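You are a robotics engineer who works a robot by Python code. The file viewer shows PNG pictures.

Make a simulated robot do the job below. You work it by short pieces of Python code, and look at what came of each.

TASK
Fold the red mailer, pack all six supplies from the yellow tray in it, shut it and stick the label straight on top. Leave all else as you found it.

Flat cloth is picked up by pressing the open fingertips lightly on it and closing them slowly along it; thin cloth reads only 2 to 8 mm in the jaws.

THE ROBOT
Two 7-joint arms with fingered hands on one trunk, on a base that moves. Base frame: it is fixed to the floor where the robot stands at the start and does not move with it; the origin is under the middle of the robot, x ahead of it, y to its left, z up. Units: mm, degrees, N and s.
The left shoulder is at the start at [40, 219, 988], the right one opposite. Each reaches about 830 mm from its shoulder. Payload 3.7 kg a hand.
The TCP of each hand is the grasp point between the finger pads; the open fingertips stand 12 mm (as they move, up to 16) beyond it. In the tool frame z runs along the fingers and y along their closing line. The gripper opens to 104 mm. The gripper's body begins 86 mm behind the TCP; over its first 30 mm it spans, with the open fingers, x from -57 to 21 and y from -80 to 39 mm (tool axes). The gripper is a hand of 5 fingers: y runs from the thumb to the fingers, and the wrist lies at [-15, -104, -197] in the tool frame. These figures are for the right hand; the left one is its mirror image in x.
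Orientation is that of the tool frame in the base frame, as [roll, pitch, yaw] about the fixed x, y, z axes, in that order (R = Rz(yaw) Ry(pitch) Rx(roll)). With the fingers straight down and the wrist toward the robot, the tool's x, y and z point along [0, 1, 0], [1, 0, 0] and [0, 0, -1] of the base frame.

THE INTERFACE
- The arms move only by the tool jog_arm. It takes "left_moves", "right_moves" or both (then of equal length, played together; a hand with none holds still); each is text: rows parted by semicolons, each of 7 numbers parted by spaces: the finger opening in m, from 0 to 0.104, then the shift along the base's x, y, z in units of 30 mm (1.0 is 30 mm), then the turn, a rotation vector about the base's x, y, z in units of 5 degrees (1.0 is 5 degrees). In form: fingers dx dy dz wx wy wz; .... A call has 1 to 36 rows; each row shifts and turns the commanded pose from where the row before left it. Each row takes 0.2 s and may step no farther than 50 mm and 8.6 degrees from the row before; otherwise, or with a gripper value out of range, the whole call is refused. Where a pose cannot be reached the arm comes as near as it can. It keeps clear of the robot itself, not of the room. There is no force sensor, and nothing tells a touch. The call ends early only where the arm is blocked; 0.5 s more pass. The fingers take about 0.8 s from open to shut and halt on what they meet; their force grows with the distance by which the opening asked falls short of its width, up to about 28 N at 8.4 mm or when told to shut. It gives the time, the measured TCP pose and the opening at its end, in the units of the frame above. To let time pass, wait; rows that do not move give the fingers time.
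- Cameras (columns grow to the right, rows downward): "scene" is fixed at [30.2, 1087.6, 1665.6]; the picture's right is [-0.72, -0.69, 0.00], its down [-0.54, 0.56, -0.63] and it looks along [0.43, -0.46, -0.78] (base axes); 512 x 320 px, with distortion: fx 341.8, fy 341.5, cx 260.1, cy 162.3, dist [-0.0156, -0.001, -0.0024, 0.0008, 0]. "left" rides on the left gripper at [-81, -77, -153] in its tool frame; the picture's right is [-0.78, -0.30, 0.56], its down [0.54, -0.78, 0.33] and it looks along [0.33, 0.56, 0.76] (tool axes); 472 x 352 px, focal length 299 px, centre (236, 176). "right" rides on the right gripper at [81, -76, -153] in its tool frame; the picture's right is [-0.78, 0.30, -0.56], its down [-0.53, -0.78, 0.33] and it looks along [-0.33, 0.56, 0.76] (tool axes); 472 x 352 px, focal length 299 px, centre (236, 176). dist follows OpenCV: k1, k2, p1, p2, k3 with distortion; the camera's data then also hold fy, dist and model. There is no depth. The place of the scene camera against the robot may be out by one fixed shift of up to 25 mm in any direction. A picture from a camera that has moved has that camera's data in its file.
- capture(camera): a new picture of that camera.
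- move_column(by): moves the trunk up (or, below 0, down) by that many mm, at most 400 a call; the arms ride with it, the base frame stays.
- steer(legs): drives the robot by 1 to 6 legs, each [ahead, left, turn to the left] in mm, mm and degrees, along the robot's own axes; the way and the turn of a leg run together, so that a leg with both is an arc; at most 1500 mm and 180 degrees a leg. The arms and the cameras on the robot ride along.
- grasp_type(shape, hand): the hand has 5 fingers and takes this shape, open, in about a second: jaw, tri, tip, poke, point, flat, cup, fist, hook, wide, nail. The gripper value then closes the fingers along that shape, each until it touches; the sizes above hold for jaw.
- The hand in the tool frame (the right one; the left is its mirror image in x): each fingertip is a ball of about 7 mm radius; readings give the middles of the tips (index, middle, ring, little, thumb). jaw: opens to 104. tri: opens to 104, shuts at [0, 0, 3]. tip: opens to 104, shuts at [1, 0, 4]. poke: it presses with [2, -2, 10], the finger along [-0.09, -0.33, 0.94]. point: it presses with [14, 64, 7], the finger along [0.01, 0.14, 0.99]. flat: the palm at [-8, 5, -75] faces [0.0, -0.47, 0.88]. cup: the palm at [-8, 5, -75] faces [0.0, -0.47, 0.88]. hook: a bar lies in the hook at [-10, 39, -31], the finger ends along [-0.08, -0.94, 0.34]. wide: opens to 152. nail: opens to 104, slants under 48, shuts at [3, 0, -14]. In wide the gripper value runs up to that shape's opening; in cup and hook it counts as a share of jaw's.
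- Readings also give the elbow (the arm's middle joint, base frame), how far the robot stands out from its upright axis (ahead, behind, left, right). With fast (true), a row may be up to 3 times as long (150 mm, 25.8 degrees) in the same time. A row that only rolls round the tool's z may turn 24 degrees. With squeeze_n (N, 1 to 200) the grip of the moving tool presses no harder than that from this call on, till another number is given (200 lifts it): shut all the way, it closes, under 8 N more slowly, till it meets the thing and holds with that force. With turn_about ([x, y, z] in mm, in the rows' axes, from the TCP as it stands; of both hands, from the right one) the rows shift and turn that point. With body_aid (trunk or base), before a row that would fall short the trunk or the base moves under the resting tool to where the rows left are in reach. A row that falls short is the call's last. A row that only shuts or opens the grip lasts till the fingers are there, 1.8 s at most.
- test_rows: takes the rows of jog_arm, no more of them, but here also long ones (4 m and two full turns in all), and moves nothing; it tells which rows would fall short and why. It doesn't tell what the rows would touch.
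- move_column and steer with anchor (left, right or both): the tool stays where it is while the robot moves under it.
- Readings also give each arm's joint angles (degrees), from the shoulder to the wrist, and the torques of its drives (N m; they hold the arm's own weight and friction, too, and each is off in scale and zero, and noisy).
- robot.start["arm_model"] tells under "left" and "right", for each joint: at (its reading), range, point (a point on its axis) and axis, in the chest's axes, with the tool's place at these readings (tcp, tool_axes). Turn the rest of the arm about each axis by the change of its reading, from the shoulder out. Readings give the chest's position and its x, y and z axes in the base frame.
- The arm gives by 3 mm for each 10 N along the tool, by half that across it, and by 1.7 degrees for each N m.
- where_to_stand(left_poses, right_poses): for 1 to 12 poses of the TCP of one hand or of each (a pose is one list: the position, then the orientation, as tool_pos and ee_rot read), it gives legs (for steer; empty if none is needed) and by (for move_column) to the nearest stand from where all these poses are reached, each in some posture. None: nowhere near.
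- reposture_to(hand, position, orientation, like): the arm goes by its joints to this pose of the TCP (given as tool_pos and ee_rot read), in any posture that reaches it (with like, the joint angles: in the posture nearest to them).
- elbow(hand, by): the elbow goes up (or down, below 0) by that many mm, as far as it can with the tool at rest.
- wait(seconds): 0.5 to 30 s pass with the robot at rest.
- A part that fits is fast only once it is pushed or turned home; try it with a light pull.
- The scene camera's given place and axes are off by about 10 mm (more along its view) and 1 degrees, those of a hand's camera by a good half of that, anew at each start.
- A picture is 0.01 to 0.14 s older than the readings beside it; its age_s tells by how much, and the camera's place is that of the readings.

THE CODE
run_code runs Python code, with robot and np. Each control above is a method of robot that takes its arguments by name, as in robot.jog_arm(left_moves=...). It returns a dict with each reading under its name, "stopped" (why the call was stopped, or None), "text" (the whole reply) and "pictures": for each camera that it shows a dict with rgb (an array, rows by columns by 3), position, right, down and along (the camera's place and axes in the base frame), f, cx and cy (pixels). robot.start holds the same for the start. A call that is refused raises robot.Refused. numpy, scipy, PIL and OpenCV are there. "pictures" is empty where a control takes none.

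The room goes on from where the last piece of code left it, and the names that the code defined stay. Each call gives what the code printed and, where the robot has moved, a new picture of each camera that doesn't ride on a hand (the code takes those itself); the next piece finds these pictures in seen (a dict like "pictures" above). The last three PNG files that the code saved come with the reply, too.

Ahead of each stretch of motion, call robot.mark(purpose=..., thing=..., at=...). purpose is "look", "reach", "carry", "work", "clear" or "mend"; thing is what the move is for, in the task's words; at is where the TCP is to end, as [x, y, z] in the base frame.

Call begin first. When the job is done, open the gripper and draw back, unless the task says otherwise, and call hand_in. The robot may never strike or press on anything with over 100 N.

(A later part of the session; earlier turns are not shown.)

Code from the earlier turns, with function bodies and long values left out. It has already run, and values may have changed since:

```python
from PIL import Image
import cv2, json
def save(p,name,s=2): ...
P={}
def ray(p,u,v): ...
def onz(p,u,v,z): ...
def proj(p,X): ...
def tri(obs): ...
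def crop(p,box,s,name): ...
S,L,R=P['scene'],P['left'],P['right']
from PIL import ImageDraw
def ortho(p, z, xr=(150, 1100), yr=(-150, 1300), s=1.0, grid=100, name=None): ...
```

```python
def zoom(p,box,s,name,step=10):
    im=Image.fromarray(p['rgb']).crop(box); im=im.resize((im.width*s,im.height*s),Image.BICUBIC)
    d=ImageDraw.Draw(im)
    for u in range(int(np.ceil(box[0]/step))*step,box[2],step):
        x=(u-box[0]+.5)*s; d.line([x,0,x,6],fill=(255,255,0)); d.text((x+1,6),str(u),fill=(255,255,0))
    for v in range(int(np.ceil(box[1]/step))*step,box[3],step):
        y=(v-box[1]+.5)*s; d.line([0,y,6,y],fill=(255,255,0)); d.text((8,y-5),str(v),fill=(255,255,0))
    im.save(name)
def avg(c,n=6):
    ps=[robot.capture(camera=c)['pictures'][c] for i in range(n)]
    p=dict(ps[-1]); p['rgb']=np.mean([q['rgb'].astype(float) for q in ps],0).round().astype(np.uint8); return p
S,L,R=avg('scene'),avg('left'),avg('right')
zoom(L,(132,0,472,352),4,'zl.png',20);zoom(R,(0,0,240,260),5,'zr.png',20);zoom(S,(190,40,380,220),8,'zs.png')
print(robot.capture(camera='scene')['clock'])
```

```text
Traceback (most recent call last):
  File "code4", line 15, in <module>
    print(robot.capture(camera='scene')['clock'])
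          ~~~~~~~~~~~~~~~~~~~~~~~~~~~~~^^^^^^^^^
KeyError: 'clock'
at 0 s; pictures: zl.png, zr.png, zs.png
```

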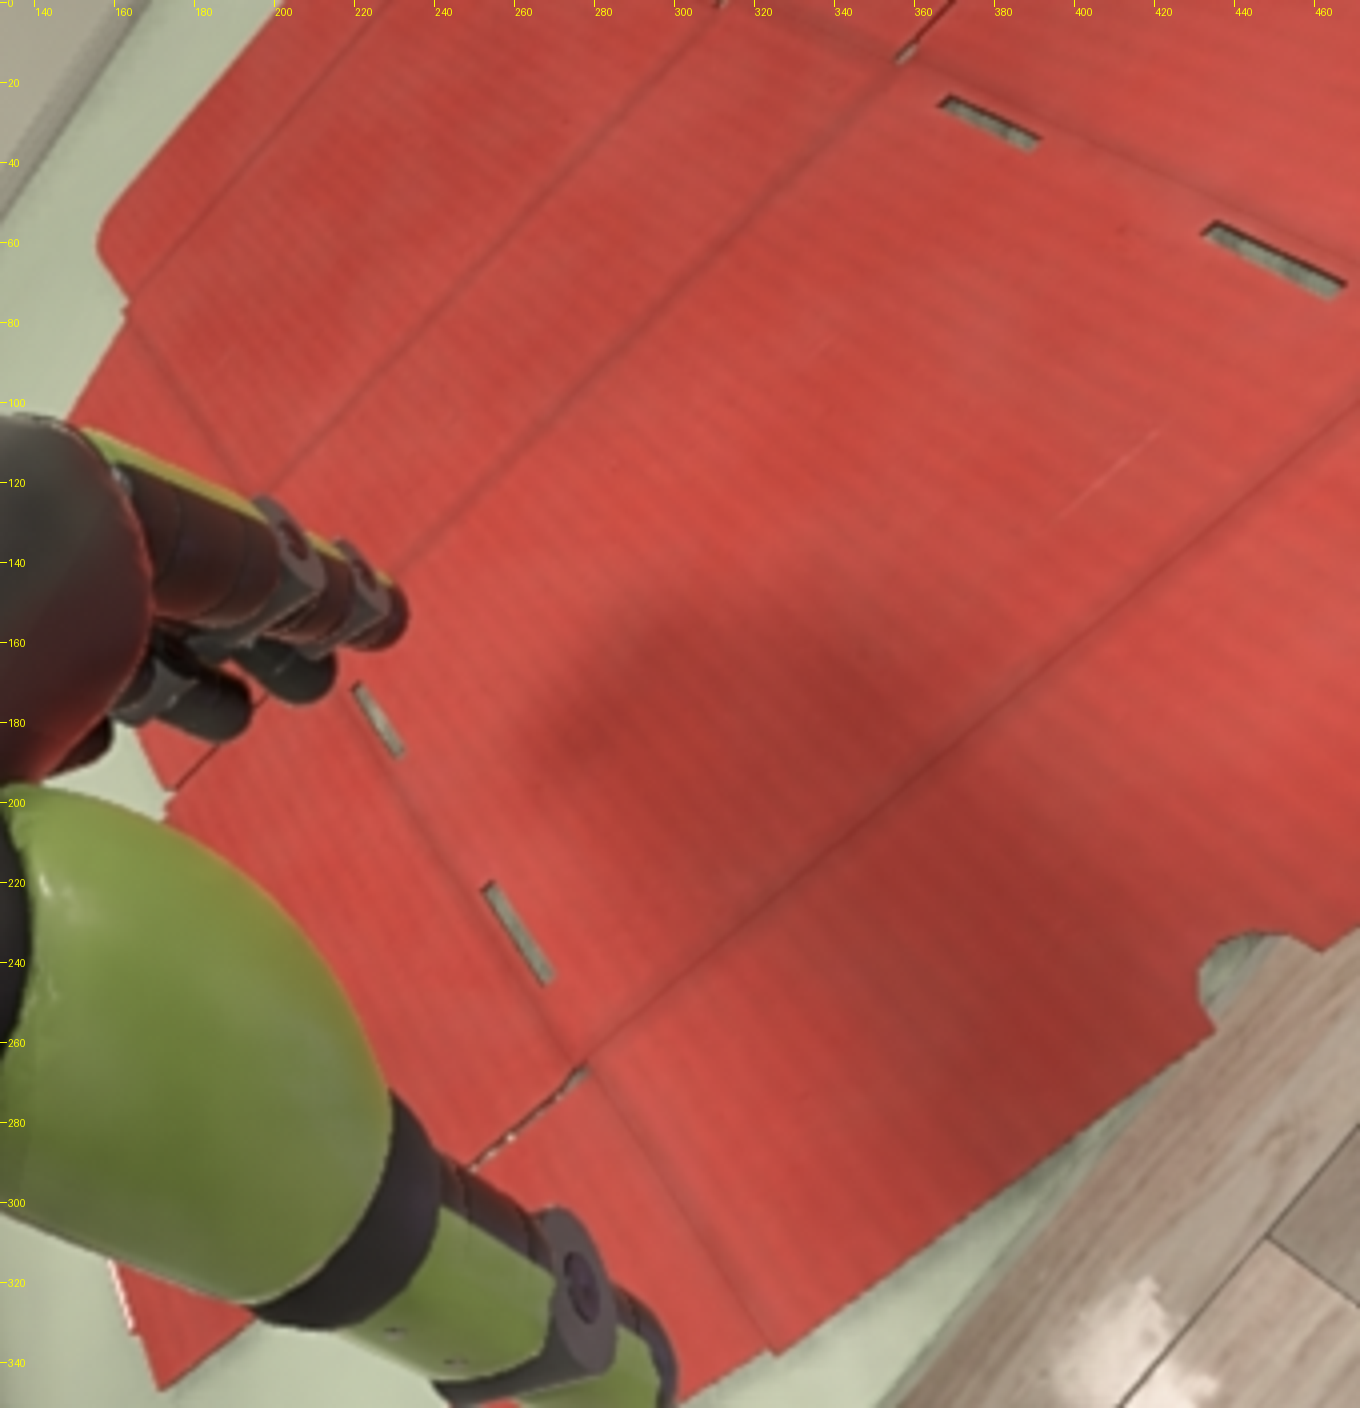

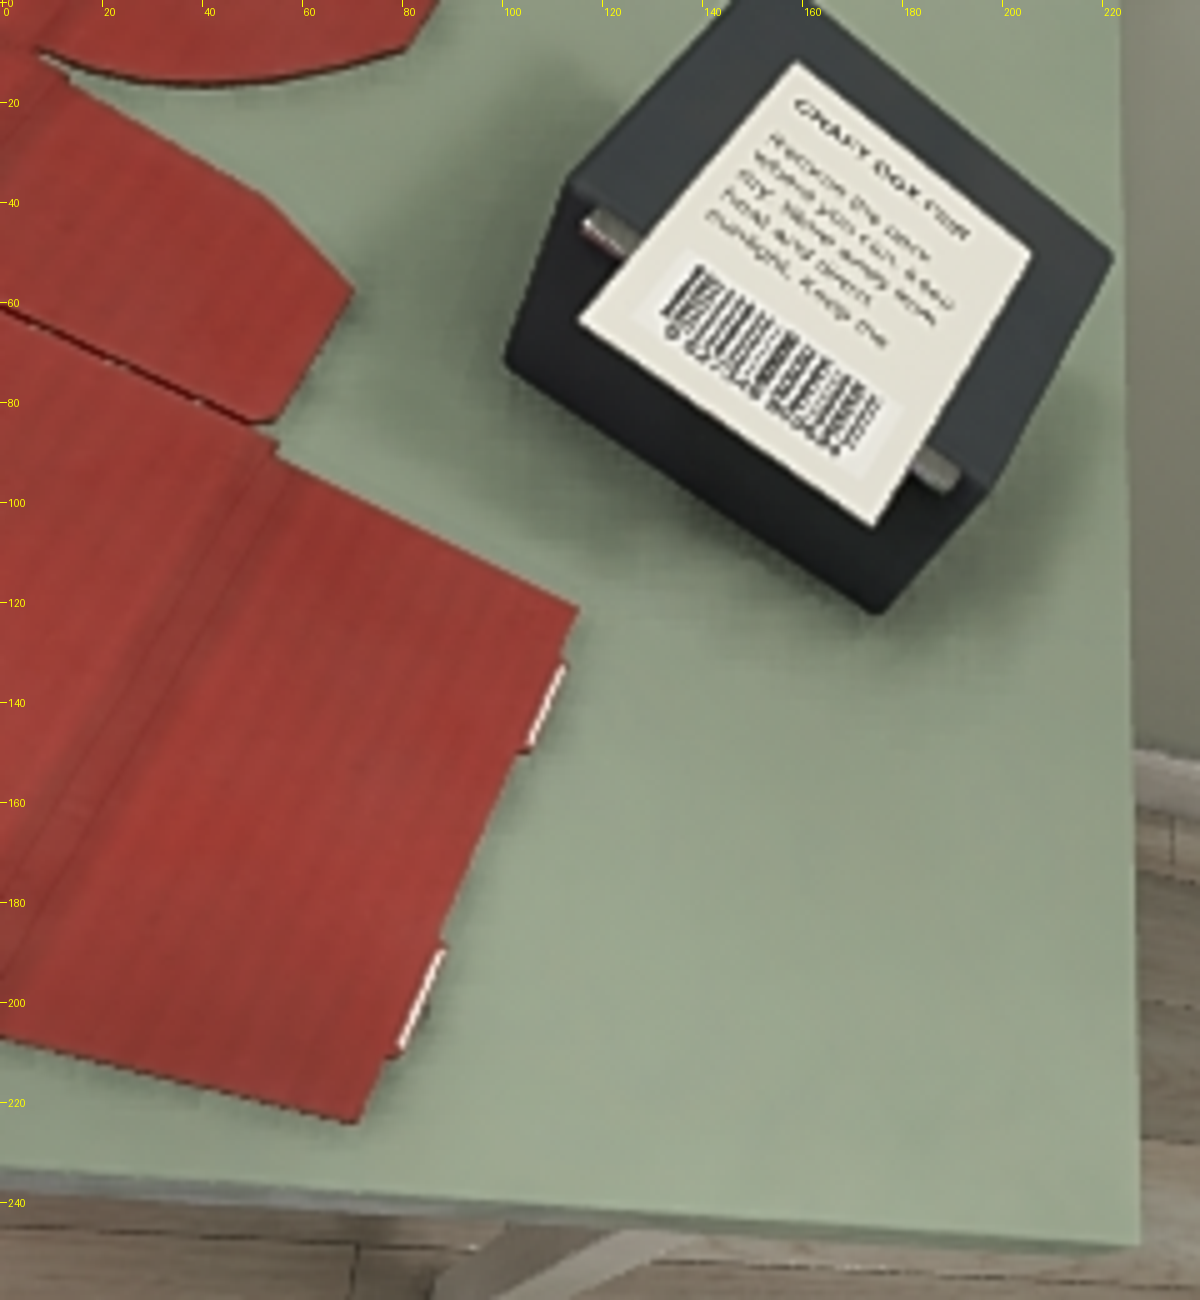

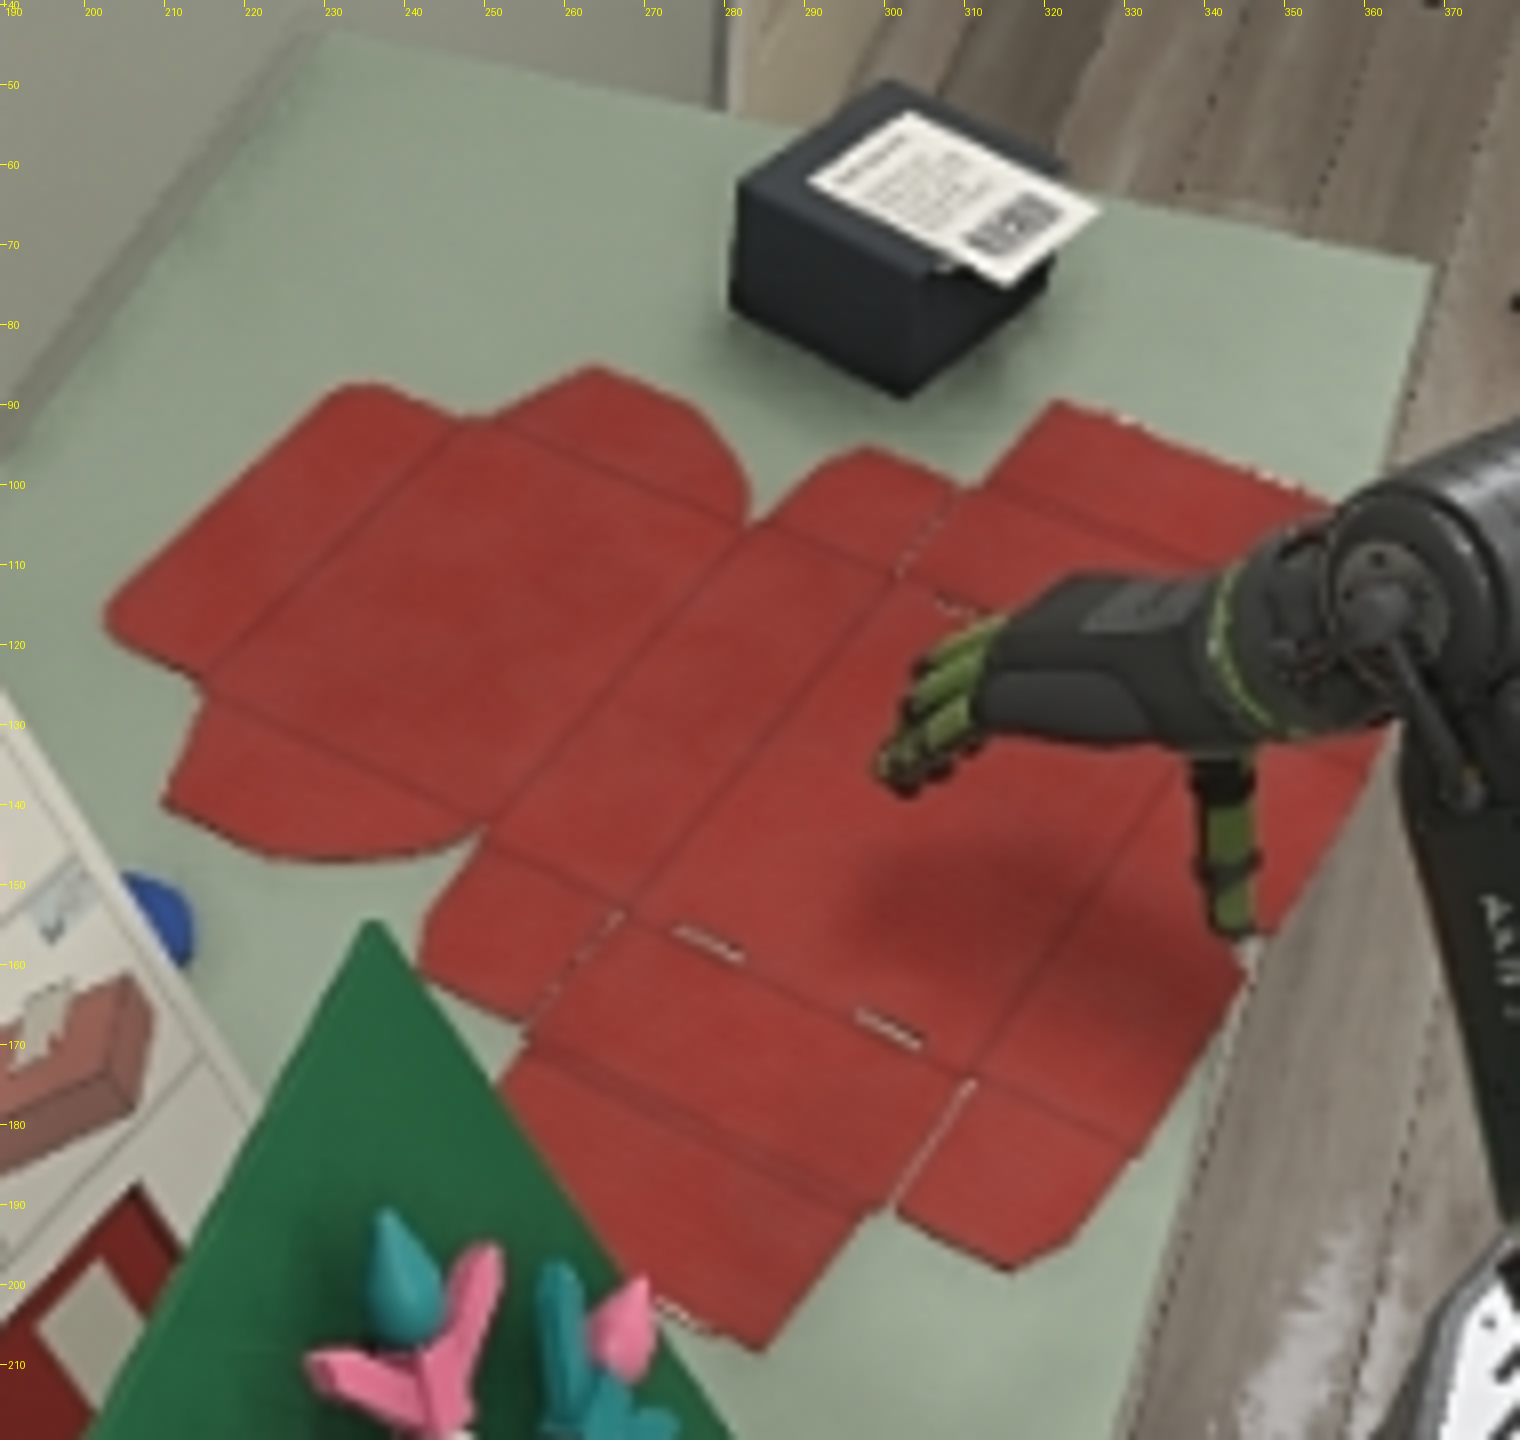

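```python
from scipy.spatial.transform import Rotation as Ro
from scipy.optimize import least_squares
def zp(box,s,u,v): return (u/s+box[0]-.5, v/s+box[1]-.5)
fl=dict(slotLB=(379,720),slotLF=(518,933),slotRB=(990,122),slotRF=(1273,260),cFL=(588,1066),cBR=(896,62),fwL=(777,1357),nL=(1216,1029),nR=(1322,951),liF=(161,1392),lidL=(124,312),bwR=(718,5))
fs=dict(slotLB=(709,944),slotLF=(888,1028),cFL=(972,1080),cBR=(897,577),fwL=(1137,1158),nL=(1248,972),liF=(762,1354),lidL=(203,692),bwR=(750,527),riB=(1058,399),earBR=(868,446),dustR=(690,403),_tab=(1434,265),_lBL=(806,180),_lBR=(909,111),_lFR=(1102,211),_lFL=(1006,287),_blk=(903,400))
fr=dict(riB=(579,608),earBR=(354,291),dustR=(405,50),bwR=(36,52),_tab=(1140,1245),_lBL=(797,60),_lBR=(1033,254),_lFR=(874,527),_lFL=(578,320),_blk=(505,362))
OB=[('L',k,zp((132,0),4,*v)) for k,v in fl.items()]+[('S',k,zp((190,40),8,*v)) for k,v in fs.items()]+[('R',k,zp((0,0),5,*v)) for k,v in fr.items()]
def Rm(e): return Ro.from_euler('xyz',e,degrees=True).as_matrix()
st=robot.start
def tipw(st,h,i): return np.array(st[h+'_tool_pos'])+Rm(st[h+'_ee_rot'])@np.array(st[h+'_fingertips'][i])
def corr(p,c):
    # c: shift in camera axes (3), rotation in camera axes (deg,3)
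    A=np.array([p['right'],p['down'],p['along']],float).T
    U,_,Vt=np.linalg.svd(A);A=U@Vt
    q=dict(p);q['position']=np.array(p['position'])+A@c[:3]
    B=A@Ro.from_rotvec(np.radians(c[3:])).as_matrix();q['right'],q['down'],q['along']=B.T;return q
for h,p in(('left',L),('right',R)):
    print(h,[proj(p,tipw(st,h,i)).round(1) for i in range(5)],[proj(S,tipw(st,h,i)).round(1) for i in range(5)])
names=sorted({k for _,k,_ in OB});C0=dict(L=L,S=S,R=R)
def unpack(x):
    cs={c:corr(C0[c],x[6*i:6*i+6]) for i,c in enumerate('LSR')};z=x[18];pts={n:x[19+3*i:22+3*i] for i,n in enumerate(names)};return cs,z,pts
def res(x):
    cs,z,pts=unpack(x);r=[]
    for c,k,uv in OB: r+=list((proj(cs[c],pts[k])-uv)/(0.5 if c=='S' else 0.7))
    for n in names:
        if n[0]!='_': r.append((pts[n][2]-z)/(0.5 if n[:2] in('sl','cF','cB') else 2))
        if n in('_tab','_blk'): r.append((pts[n][2]-z+2)/1)
    for i,c in enumerate('LSR'):
        r+=list(x[6*i:6*i+3]/(15 if c=='S' else 4));r+=list(x[6*i+3:6*i+6]/(0.8 if c=='S' else 0.45))
    r+=list((proj(cs['S'],tipw(st,'left',4))-zp((190,40),8,1232,918))/1)
    r+=list((proj(cs['S'],tipw(st,'right',4))-(1206/3-.5,152/3-.5))/1)
    return np.array(r)
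x0=np.zeros(19+3*len(names));x0[18]=850
for i,n in enumerate(names):
    c,k,uv=[o for o in OB if o[1]==n][0];x0[19+3*i:22+3*i]=onz(C0[c],*uv,850)
s=least_squares(res,x0);cs,z,pts=unpack(s.x)
print(s.cost,z,s.x[:18].reshape(3,6).round(2));cov=np.linalg.inv(s.jac.T@s.jac);print('sd z',cov[18,18]**.5)
for n in names: print(n,pts[n].round(1))
```

```text
left [array([220.1, 153.3]), array([203.4, 166.1]), array([182.7, 174.5]), array([152.2, 181.4]), array([269.1, 323.8])] [array([314.3, 127.7]), array([310.4, 131. ]), array([306.2, 132.8]), array([304.8, 131.8]), array([347.2, 149.8])]
right [array([251.4, 158.1]), array([268.2, 171.7]), array([288.7, 179.9]), array([320.8, 185.6]), array([200.8, 332.1])] [array([373.2,  33.5]), array([375.9,  31.8]), array([378.5,  28.5]), array([383.2,  21.8]), array([406.2,  46.3])]
11.888294475006283 854.0949730879713 [[ -4.78  -0.14  11.04  -0.15   0.21   0.49]
 [ 11.51 -14.44 -12.72  -0.2   -0.04  -0.11]
 [ -1.14   2.62  -0.77   0.    -0.1   -0.16]]
sd z 3.867050498718273
_blk [614.5 228.6 852.5]
_lBL [695.  210.7 926.8]
_lBR [695.4 134.7 927.4]
_lFL [580.2 207.5 925.1]
_lFR [583.4 130.9 924. ]
_tab [489.8 -37.2 852. ]
bwR [608.1 345.5 854.1]
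cBR [539.3 324.7 854.1]
cFL [341.5 519.6 854. ]
dustR [683.1 299.1 853.5]
earBR [604.5 264.5 853.7]
fwL [273.6 505.8 853.3]
liF [319.  667.2 854.6]
lidL [707.7 584.6 855.1]
nL [294.6 403.6 853.7]
nR [298.7 381.9 854.1]
riB [561.8 177.3 854.2]
slotLB [458.4 539.3 854.1]
slotLF [379.1 523.4 854.1]
slotRB [501.7 320.5 854.1]
slotRF [422.3 304.8 854.1]
at 0 s; pictures: none, as the robot has not moved
```

```python
Sc,Lc,Rc=cs['S'],cs['L'],cs['R']
ZT=852.
def s3(u,v): return (u/3-.5,v/3-.5)
# card: corners TL,TR,BL ; bottom edge direction from other pt
def board(TL,TR,BLp,BRp,zb):
    a=onz(Sc,*s3(*BLp),zb); b=onz(Sc,*s3(*BRp),zb); e=(b-a)/np.linalg.norm(b-a)
    out=[]
    for T,ref in((TL,a),(TR,b)):
        o,d=ray(Sc,*s3(*T)); t=((ref-o)@e)/(d@e); out.append((o+t*d).round())
    return a.round(),b.round(),out
print('green',board((514,822),(710,465),(785,960),(873,700),ZT+15))
print('card',board((68,704),(533,320),(368,962),(548,765),ZT))
print('blue',onz(Sc,211,154,ZT+10))
print('ledge',onz(Sc,*s3(888,710),ZT),onz(Sc,*s3(800,958),ZT),onz(Sc,*s3(553,940),ZT))
print('edge',onz(Sc,*s3(910,958),ZT),onz(Sc,*s3(1107,219),ZT),'far',onz(Sc,*s3(690,128),ZT),onz(Sc,*s3(70,958),ZT))
for uv in[(1075,720),(1250,888),(1437,740),(1130,590)]: print('base',onz(Sc,*s3(*uv),0).round(),onz(Sc,*s3(*uv),100).round())
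th=np.radians(11.2);BC=np.array([440.4,422.0,854.])
def BA(th): return np.array([[np.cos(th),np.sin(th),0],[-np.sin(th),np.cos(th),0],[0,0,1]]).T
def orthoB(p,C,th,dz=0,ur=(-180,400),vr=(-330,330),s=2.0,grid=50,name=None):
    W=int((vr[1]-vr[0])*s);H=int((ur[1]-ur[0])*s)
    vv=vr[1]-(np.arange(W)+.5)/s; uu=ur[1]-(np.arange(H)+.5)/s
    V,U=np.meshgrid(vv,uu); Q=np.stack([U,V,np.full_like(U,dz)],-1)@BA(th).T+C
    uv=proj(p,Q).astype(np.float32); uv[((Q-p['position'])@np.array(p['along']))<=1]=-10
    im=Image.fromarray(cv2.remap(p['rgb'],uv[...,0],uv[...,1],cv2.INTER_CUBIC));d=ImageDraw.Draw(im)
    if grid:
        for x in range(int(np.ceil(ur[0]/grid))*grid,int(ur[1]),grid):
            d.text((2,(ur[1]-x)*s-5),str(x),fill=(255,255,0))
            for y in range(int(np.ceil(vr[0]/grid))*grid,int(vr[1]),grid):
                a,b=(vr[1]-y)*s,(ur[1]-x)*s;d.line([a-3,b,a+3,b],fill=(255,255,0));d.line([a,b-3,a,b+3],fill=(255,255,0))
        for y in range(int(np.ceil(vr[0]/grid))*grid,int(vr[1]),grid): d.text(((vr[1]-y)*s-8,2),str(y),fill=(255,255,0))
    if name: im.save(name)
    return im
orthoB(Sc,BC,th,name='oS.png');orthoB(Lc,BC,th,name='oL.png');orthoB(Rc,BC,th,name='oR.png')
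```

```text
green (array([163., 928., 867.]), array([255., 718., 867.]), [array([ 353., 1012.,  959.]), array([ 383.,  774., 1132.])])
card (array([ 394., 1148.,  852.]), array([421., 952., 852.]), [array([ 437., 1154., 1228.]), array([ 289.,  933., 1428.])])
blue [616.29106361 680.23828015 862.        ]
ledge [243.49524687 709.90905009 852.        ] [157.92444001 916.3744849  852.        ] [ 304.64752821 1038.89154265  852.        ]
edge [ 97.06637837 858.36249095 852.        ] [491.45314698 -36.79010823 852.        ] far [1048.39980404  196.83667766  852.        ] [ 561.25447842 1307.02850752  852.        ]
base [213. 118.   0.] [202. 175. 100.]
base [-159.  174.    0.] [-148.  228.  100.]
base [-276. -290.    0.] [-259. -209.  100.]
base [ 291. -190.   -0.] [ 275. -115.  100.]
at 0 s; pictures: oS.png, oL.png, oR.png
```

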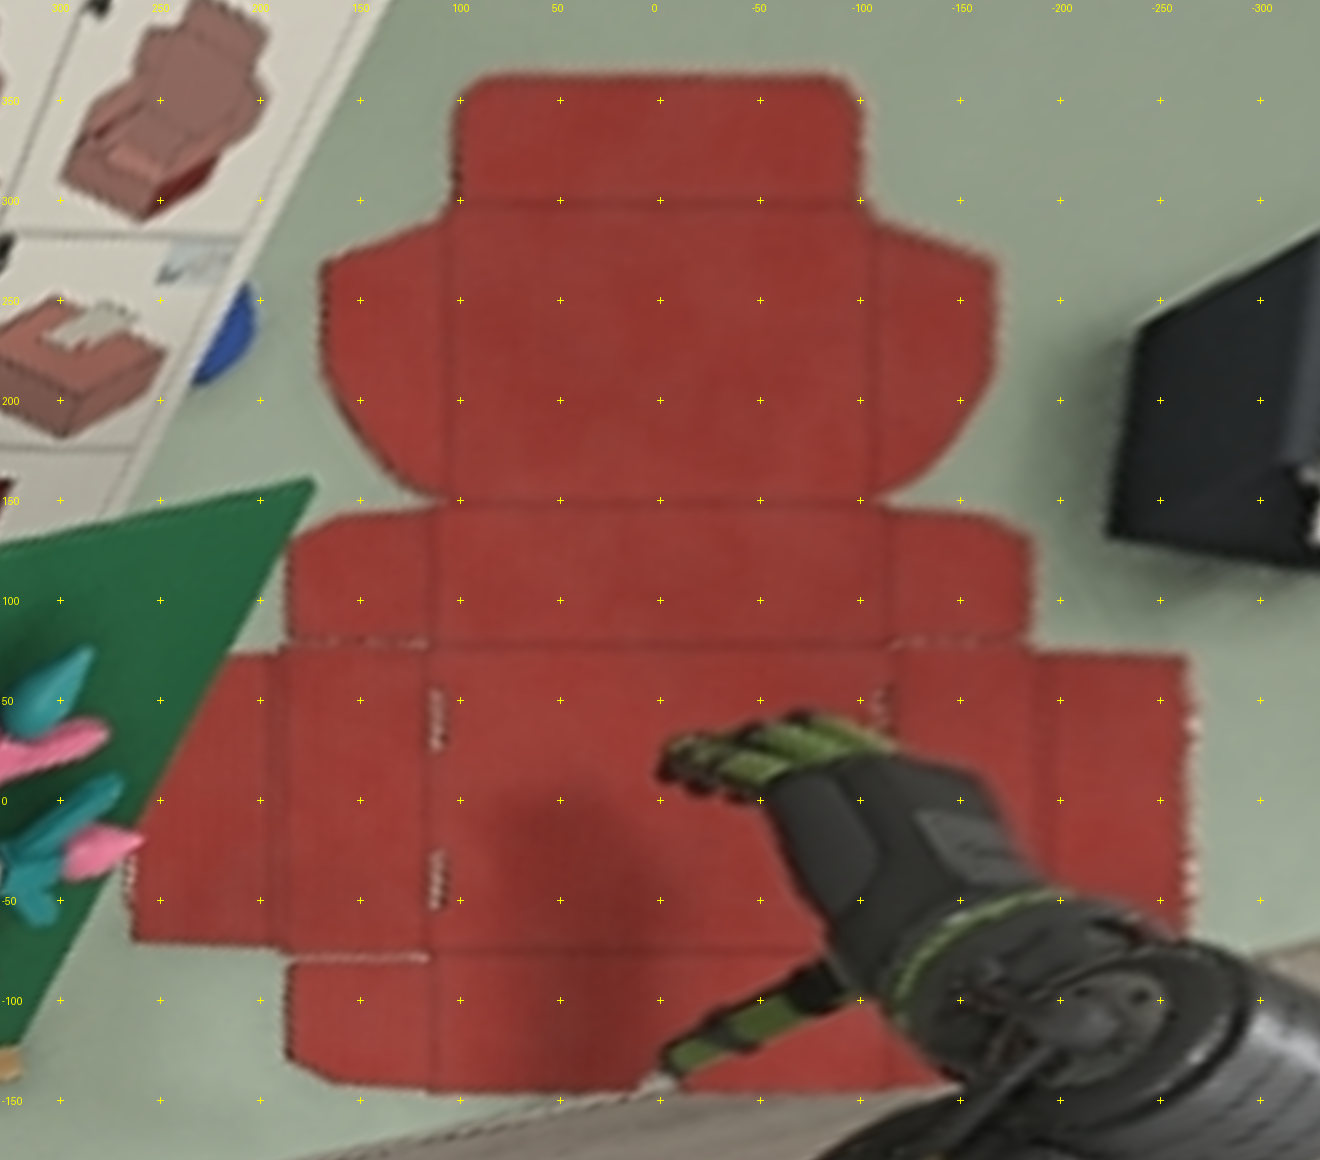

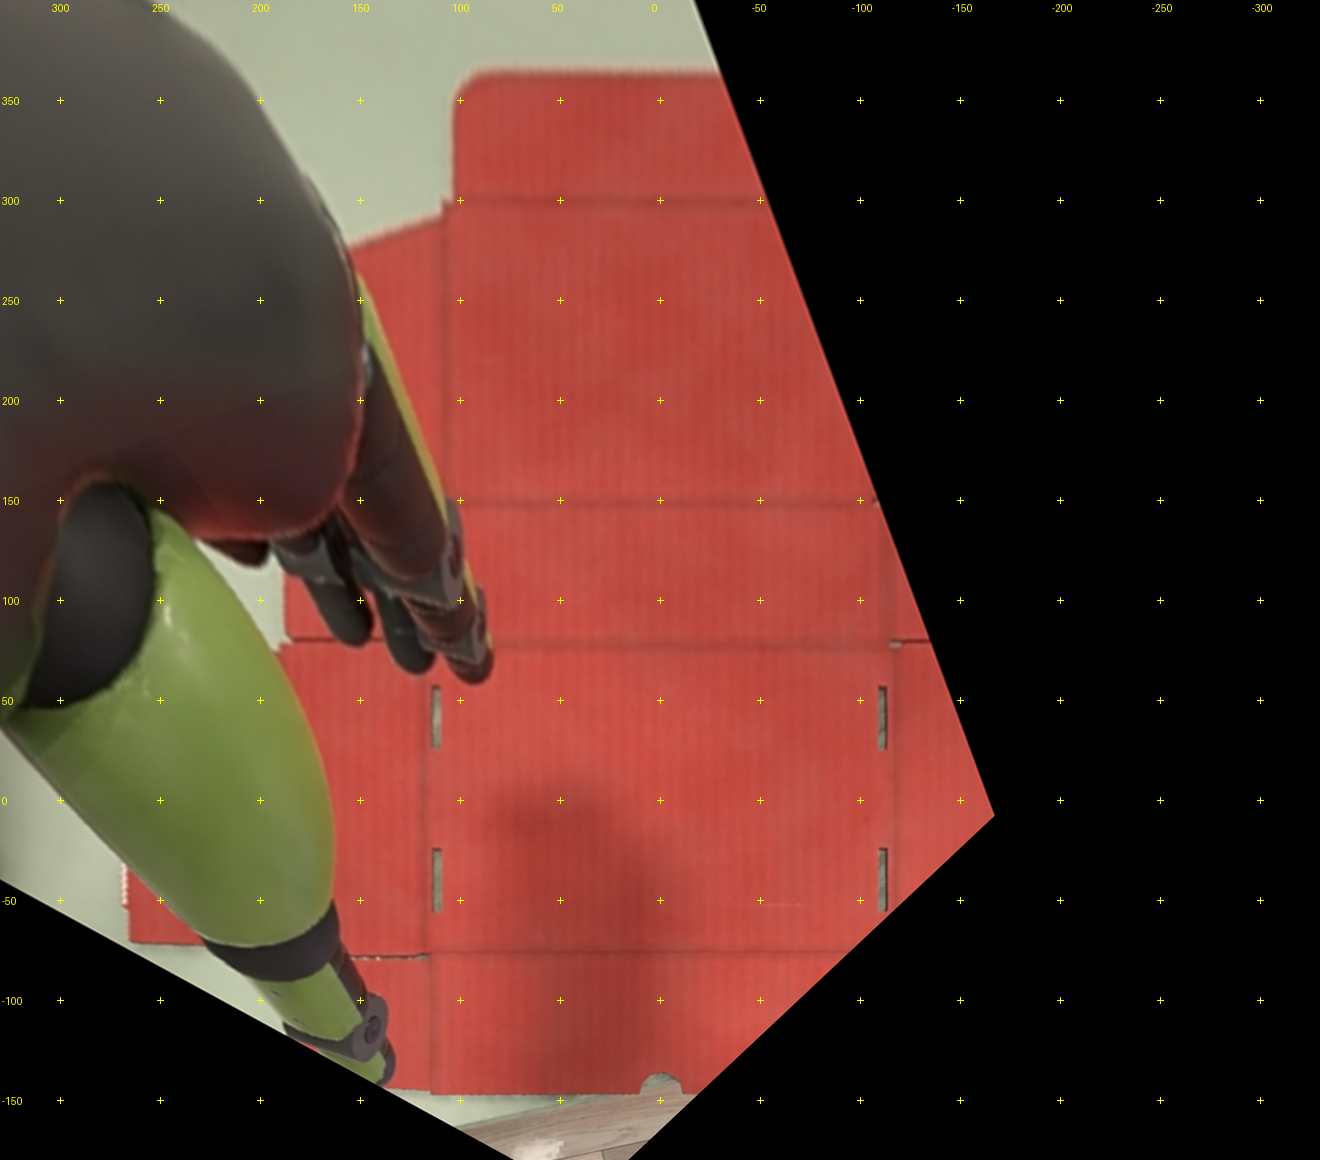

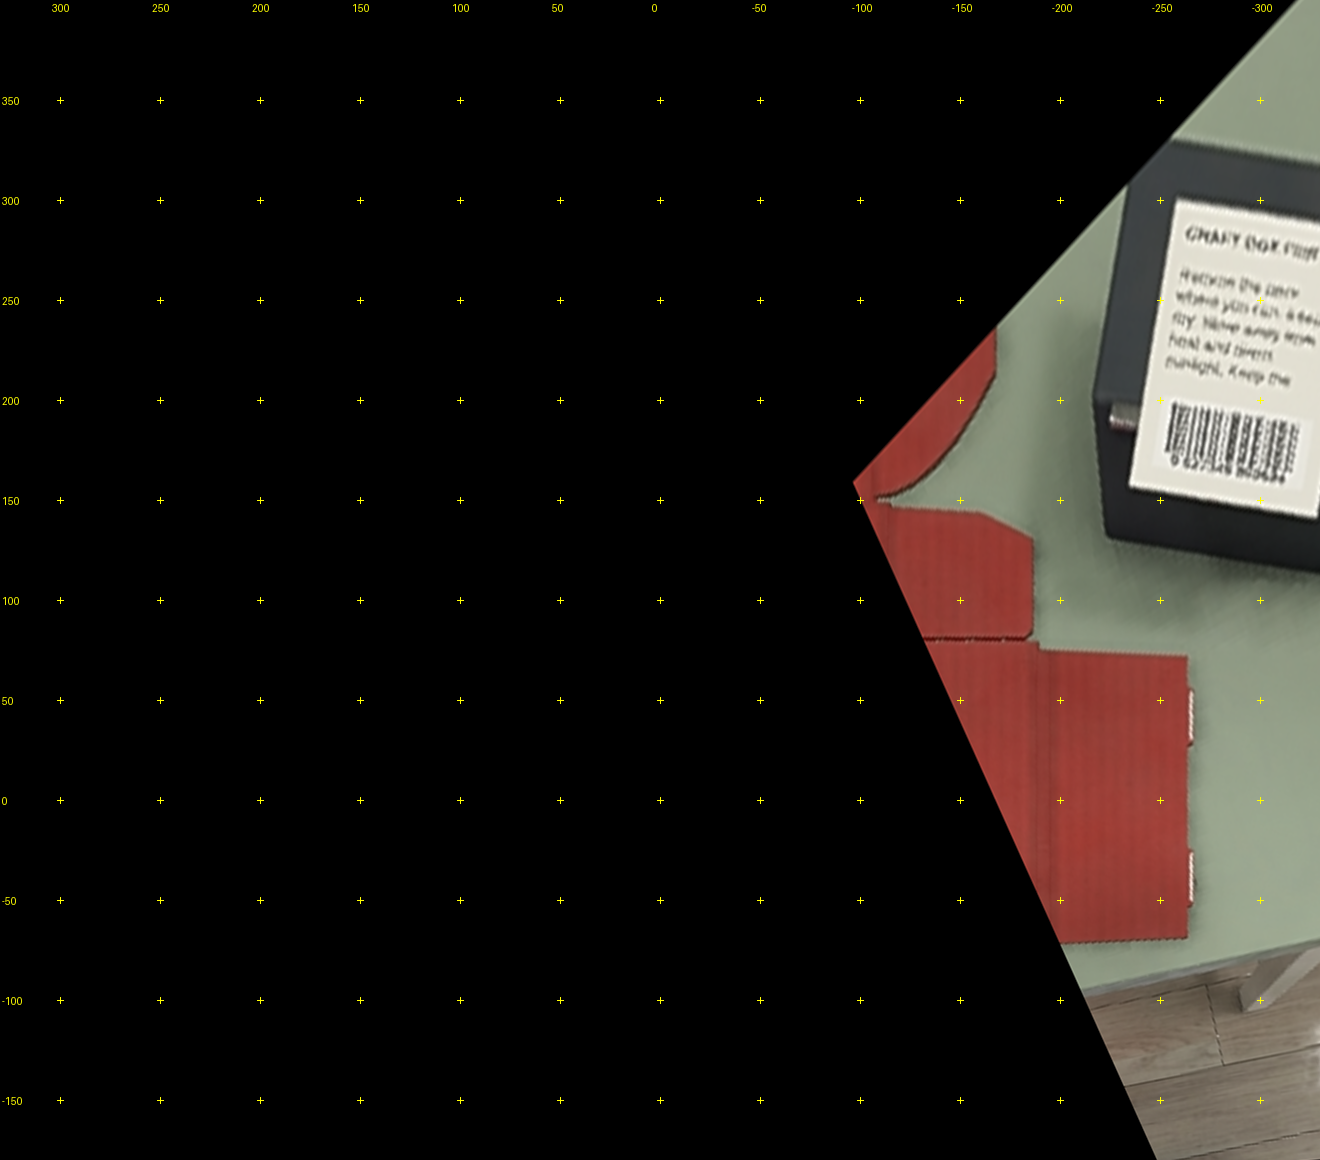

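```python
LOG=[]
def show(r,keys=None):
    for k,v in r.items():
        if k in('pictures','text'): continue
        if keys is None or any(q in k for q in keys): print(k,v)
robot.mark(purpose='reach',thing='red mailer',at=[337,484,1200])
r=robot.move_column(by=225);show(r);ST=r
L1,R1=avg('left',3),avg('right',3);S1=avg('scene',3)
save(L1,'left.png');save(R1,'right.png')
```

```text
stopped None
clock 3.3
left_tool_pos [336.4, 484.8, 1194.7]
left_ee_rot [-179.8, 0.1, 90.0]
left_grip_width 103.6
left_shape jaw
left_fingertips [[-6.2, 58.1, 3.0], [11.1, 58.6, 4.0], [28.4, 60.6, -0.2], [43.0, 56.2, -18.6], [0.3, -58.8, 2.0]]
left_joint angles [-9.9, 79.7, 58.8, 110.0, 87.3, -103.1, 11.4]
left_joint torques [4.09, 14.41, 4.61, 0.19, -0.08, 0.72, 0.2]
left_elbow [43.8, 536.4, 1174.4]
right_tool_pos [420.6, 65.7, 1282.5]
right_ee_rot [-179.9, 0.1, 90.0]
right_grip_width 103.5
right_shape jaw
right_fingertips [[6.4, 57.6, 2.8], [-11.6, 58.1, 4.6], [-28.4, 59.7, 0.1], [-43.1, 56.4, -19.3], [0.3, -59.2, 2.2]]
right_joint angles [122.8, 5.5, -75.8, 87.6, -94.9, 103.6, -98.9]
right_joint torques [17.18, 3.06, 4.09, -4.54, -0.32, -0.1, -0.06]
right_elbow [305.7, -228.4, 1389.2]
trunk travel left (down, up) [-450.0, 21.0]
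robot x, y, heading [-3.2, -0.2, 0.1]
stands out [497.0, 307.0, 596.0, 289.0]
chest position [1.2, 2.0, 1211.4]
chest axes [[1.0, 0.0, -0.0013], [0.0, 1.0, -0.0026], [0.0013, 0.0026, 1.0]]
at 3 s; pictures: scene, left.png, right.png
```

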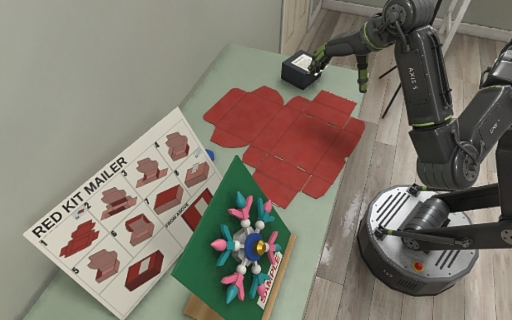

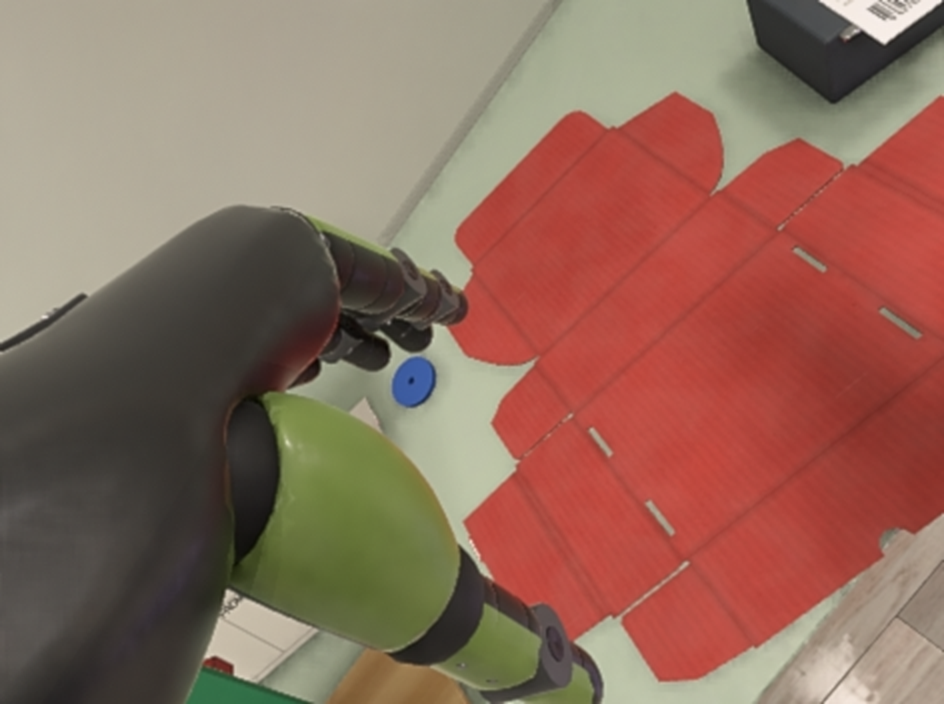

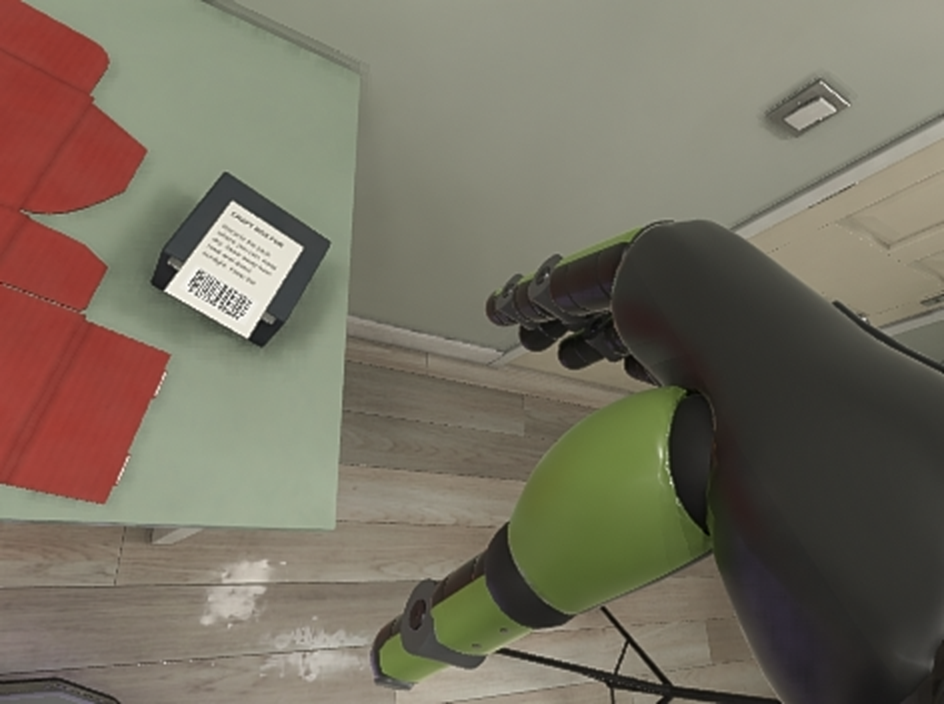

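```python
def B2W(u,v,z=0,C=None,t=None):
    C=BC if C is None else C; t=th if t is None else t
    return C+BA(t)@np.array([u,v,z],float)
feat=[]
for sg in(1,-1):
    feat+=[(40.5,111.5*sg),(-40.5,111.5*sg),(-78,116*sg),(78,116*sg),(150,110*sg),(298,106*sg),(360,98*sg),(268,168*sg),(131,187*sg),(78,187*sg),(-78,187*sg),(72,264*sg),(-70,264*sg),(-130,187*sg)]
feat+=[(-142,0)]
def patch(p,X,h=14,s=2):
    g=(np.arange(-h*s,h*s+1))/s;A,B=np.meshgrid(g,g)
    Q=np.stack([X[0]+A,X[1]+B,np.full_like(A,X[2])],-1);uv=proj(p,Q).astype(np.float32)
    H,W=p['rgb'].shape[:2]
    if uv[...,0].min()<1 or uv[...,1].min()<1 or uv[...,0].max()>W-2 or uv[...,1].max()>H-2: return None
    im=cv2.remap(p['rgb'],uv[...,0],uv[...,1],cv2.INTER_CUBIC).astype(np.float32)
    return cv2.GaussianBlur((im[...,0]-im[...,1])/(im[...,0]+im[...,1]+1),(0,0),2)
CAL=dict(L=s.x[0:6].copy(),S=s.x[6:12].copy(),R=s.x[12:18].copy())
VIEWS=[('L',L1),('S',S1),('L',L),('R',R),('R',R1)]
def collect(VIEWS,feat,thr=0.9):
    O=[]
    for j,(u,v) in enumerate(feat):
        X=B2W(u,v);ref=None
        for i,(c,p) in enumerate(VIEWS):
            q=corr(p,CAL[c])
            if ref is None:
                t=patch(q,X,10)
                if t is not None and t.std()>0.02 and t.max()>0.3: ref=t;O.append((i,j,proj(q,X)))
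                continue
            big=patch(q,X,17)
            if big is None: continue
            m=cv2.matchTemplate(big,ref,cv2.TM_CCOEFF_NORMED);a,b=np.unravel_index(m.argmax(),m.shape)
            if m.max()>thr and 0<a<m.shape[0]-1 and 0<b<m.shape[1]-1:
                da=.5*(m[a-1,b]-m[a+1,b])/(m[a-1,b]-2*m[a,b]+m[a+1,b]);db=.5*(m[a,b-1]-m[a,b+1])/(m[a,b-1]-2*m[a,b]+m[a,b+1])
                O.append((i,j,proj(q,X+np.array([(b+db-14)/2,(a+da-14)/2,0]))))
    return O
O=collect(VIEWS,feat);print(len(O),[sum(1 for o in O if o[0]==i) for i in range(len(VIEWS))])
def bundle(VIEWS,O,feat):
    n=len(feat);nv=len(VIEWS)
    def un(x): return dict(L=x[0:6],S=x[6:12],R=x[12:18]),x[18],x[19:19+3*n].reshape(n,3),x[19+3*n:].reshape(nv,6)
    X0=np.array([B2W(*f) for f in feat])
    def res(x):
        cal,z,pts,pe=un(x);qs=[corr(p,cal[c]+pe[i]) for i,(c,p) in enumerate(VIEWS)];r=[]
        for i,j,uv in O: r+=list((proj(qs[i],pts[j])-uv)/0.35)
        r+=list((pts[:,2]-z)/1.0);r+=list(((pts-X0)[:,:2]/30).ravel())
        for c in 'LSR': r+=list(cal[c][:3]/(15 if c=='S' else 4))+list(cal[c][3:]/(0.8 if c=='S' else 0.45))
        for i,(c,p) in enumerate(VIEWS): r+=list(pe[i,:3]/(0.01 if c=='S' else 0.5))+list(pe[i,3:]/(0.001 if c=='S' else 0.08))
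        r+=list((proj(corr(S,cal['S']),tipw(st,'left',4))-zp((190,40),8,1232,918))/1)
        r+=list((proj(corr(S,cal['S']),tipw(st,'right',4))-(1206/3-.5,152/3-.5))/1)
        return np.array(r)
    x0=np.concatenate([CAL['L'],CAL['S'],CAL['R'],[BC[2]],X0.ravel(),np.zeros(6*nv)])
    s=least_squares(res,x0,loss='soft_l1');cov=np.linalg.inv(s.jac.T@s.jac)
    return un(s.x),s,cov
(cal,z,pts,pe),s2,cov=bundle(VIEWS,O,feat)
print(s2.cost,z,cov[18,18]**.5,{k:v.round(2) for k,v in cal.items()},np.sqrt(np.diag(cov)[:18]).round(2))
for f,p in zip(feat,pts): print(f,((p-BC)@BA(th)).round(1))
```

```text
64 [22, 25, 6, 4, 7]
17.701313453123728 848.428277693239 3.357490594982537 {'L': array([-2.86, -1.34, 13.47, -0.32,  0.44,  0.61]), 'S': array([  5.85,  -9.85, -13.98,  -0.07,   0.15,  -0.12]), 'R': array([ 0.25,  1.1 , -0.45, -0.41,  0.08, -0.57])} [3.29 2.53 2.83 0.28 0.23 0.3  6.47 5.16 6.15 0.25 0.3  0.29 2.76 2.75
 3.09 0.31 0.26 0.35]
(40.5, 111.5) [ 40.2 109.5  -5.6]
(-40.5, 111.5) [-40.8 109.5  -5.4]
(-78, 116) [-79.7 114.8  -6. ]
(78, 116) [ 77.1 114.2  -5.7]
(150, 110) [148.7 107.7  -5.2]
(298, 106) [296.5 103.6  -5.7]
(360, 98) [357.2  95.5  -5.3]
(268, 168) [266.7 165.7  -5.6]
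(131, 187) [130.5 185.5  -6. ]
(78, 187) [ 77.  185.2  -5.5]
(-78, 187) [-79.2 185.6  -5.4]
(72, 264) [ 71.3 262.5  -5.6]
(-70, 264) [-68.2 264.6  -5.6]
(-130, 187) [-128.6  187.1   -5.6]
(40.5, -111.5) [  39.6 -114.2   -5.3]
(-40.5, -111.5) [ -41.6 -114.2   -5.9]
(-78, -116) [ -76.6 -119.    -5.6]
(78, -116) [  77.  -118.6   -5.6]
(150, -110) [ 149.2 -112.5   -5.8]
(298, -106) [ 296.7 -108.5   -5.8]
(360, -98) [ 357.7 -100.4   -5.4]
(268, -168) [ 266.4 -170.5   -5.4]
(131, -187) [ 129.7 -189.5   -5.3]
(78, -187) [  77.4 -190.2   -6.2]
(-78, -187) [ -76.7 -190.8   -5.6]
(72, -264) [  74.2 -267.7   -5.3]
(-70, -264) [ -69.6 -267.9   -5.5]
(-130, -187) [-129.1 -190.8   -5.6]
(-142, 0) [-143.6   -2.1   -5.6]
at 3 s; pictures: none, as the robot has not moved
```

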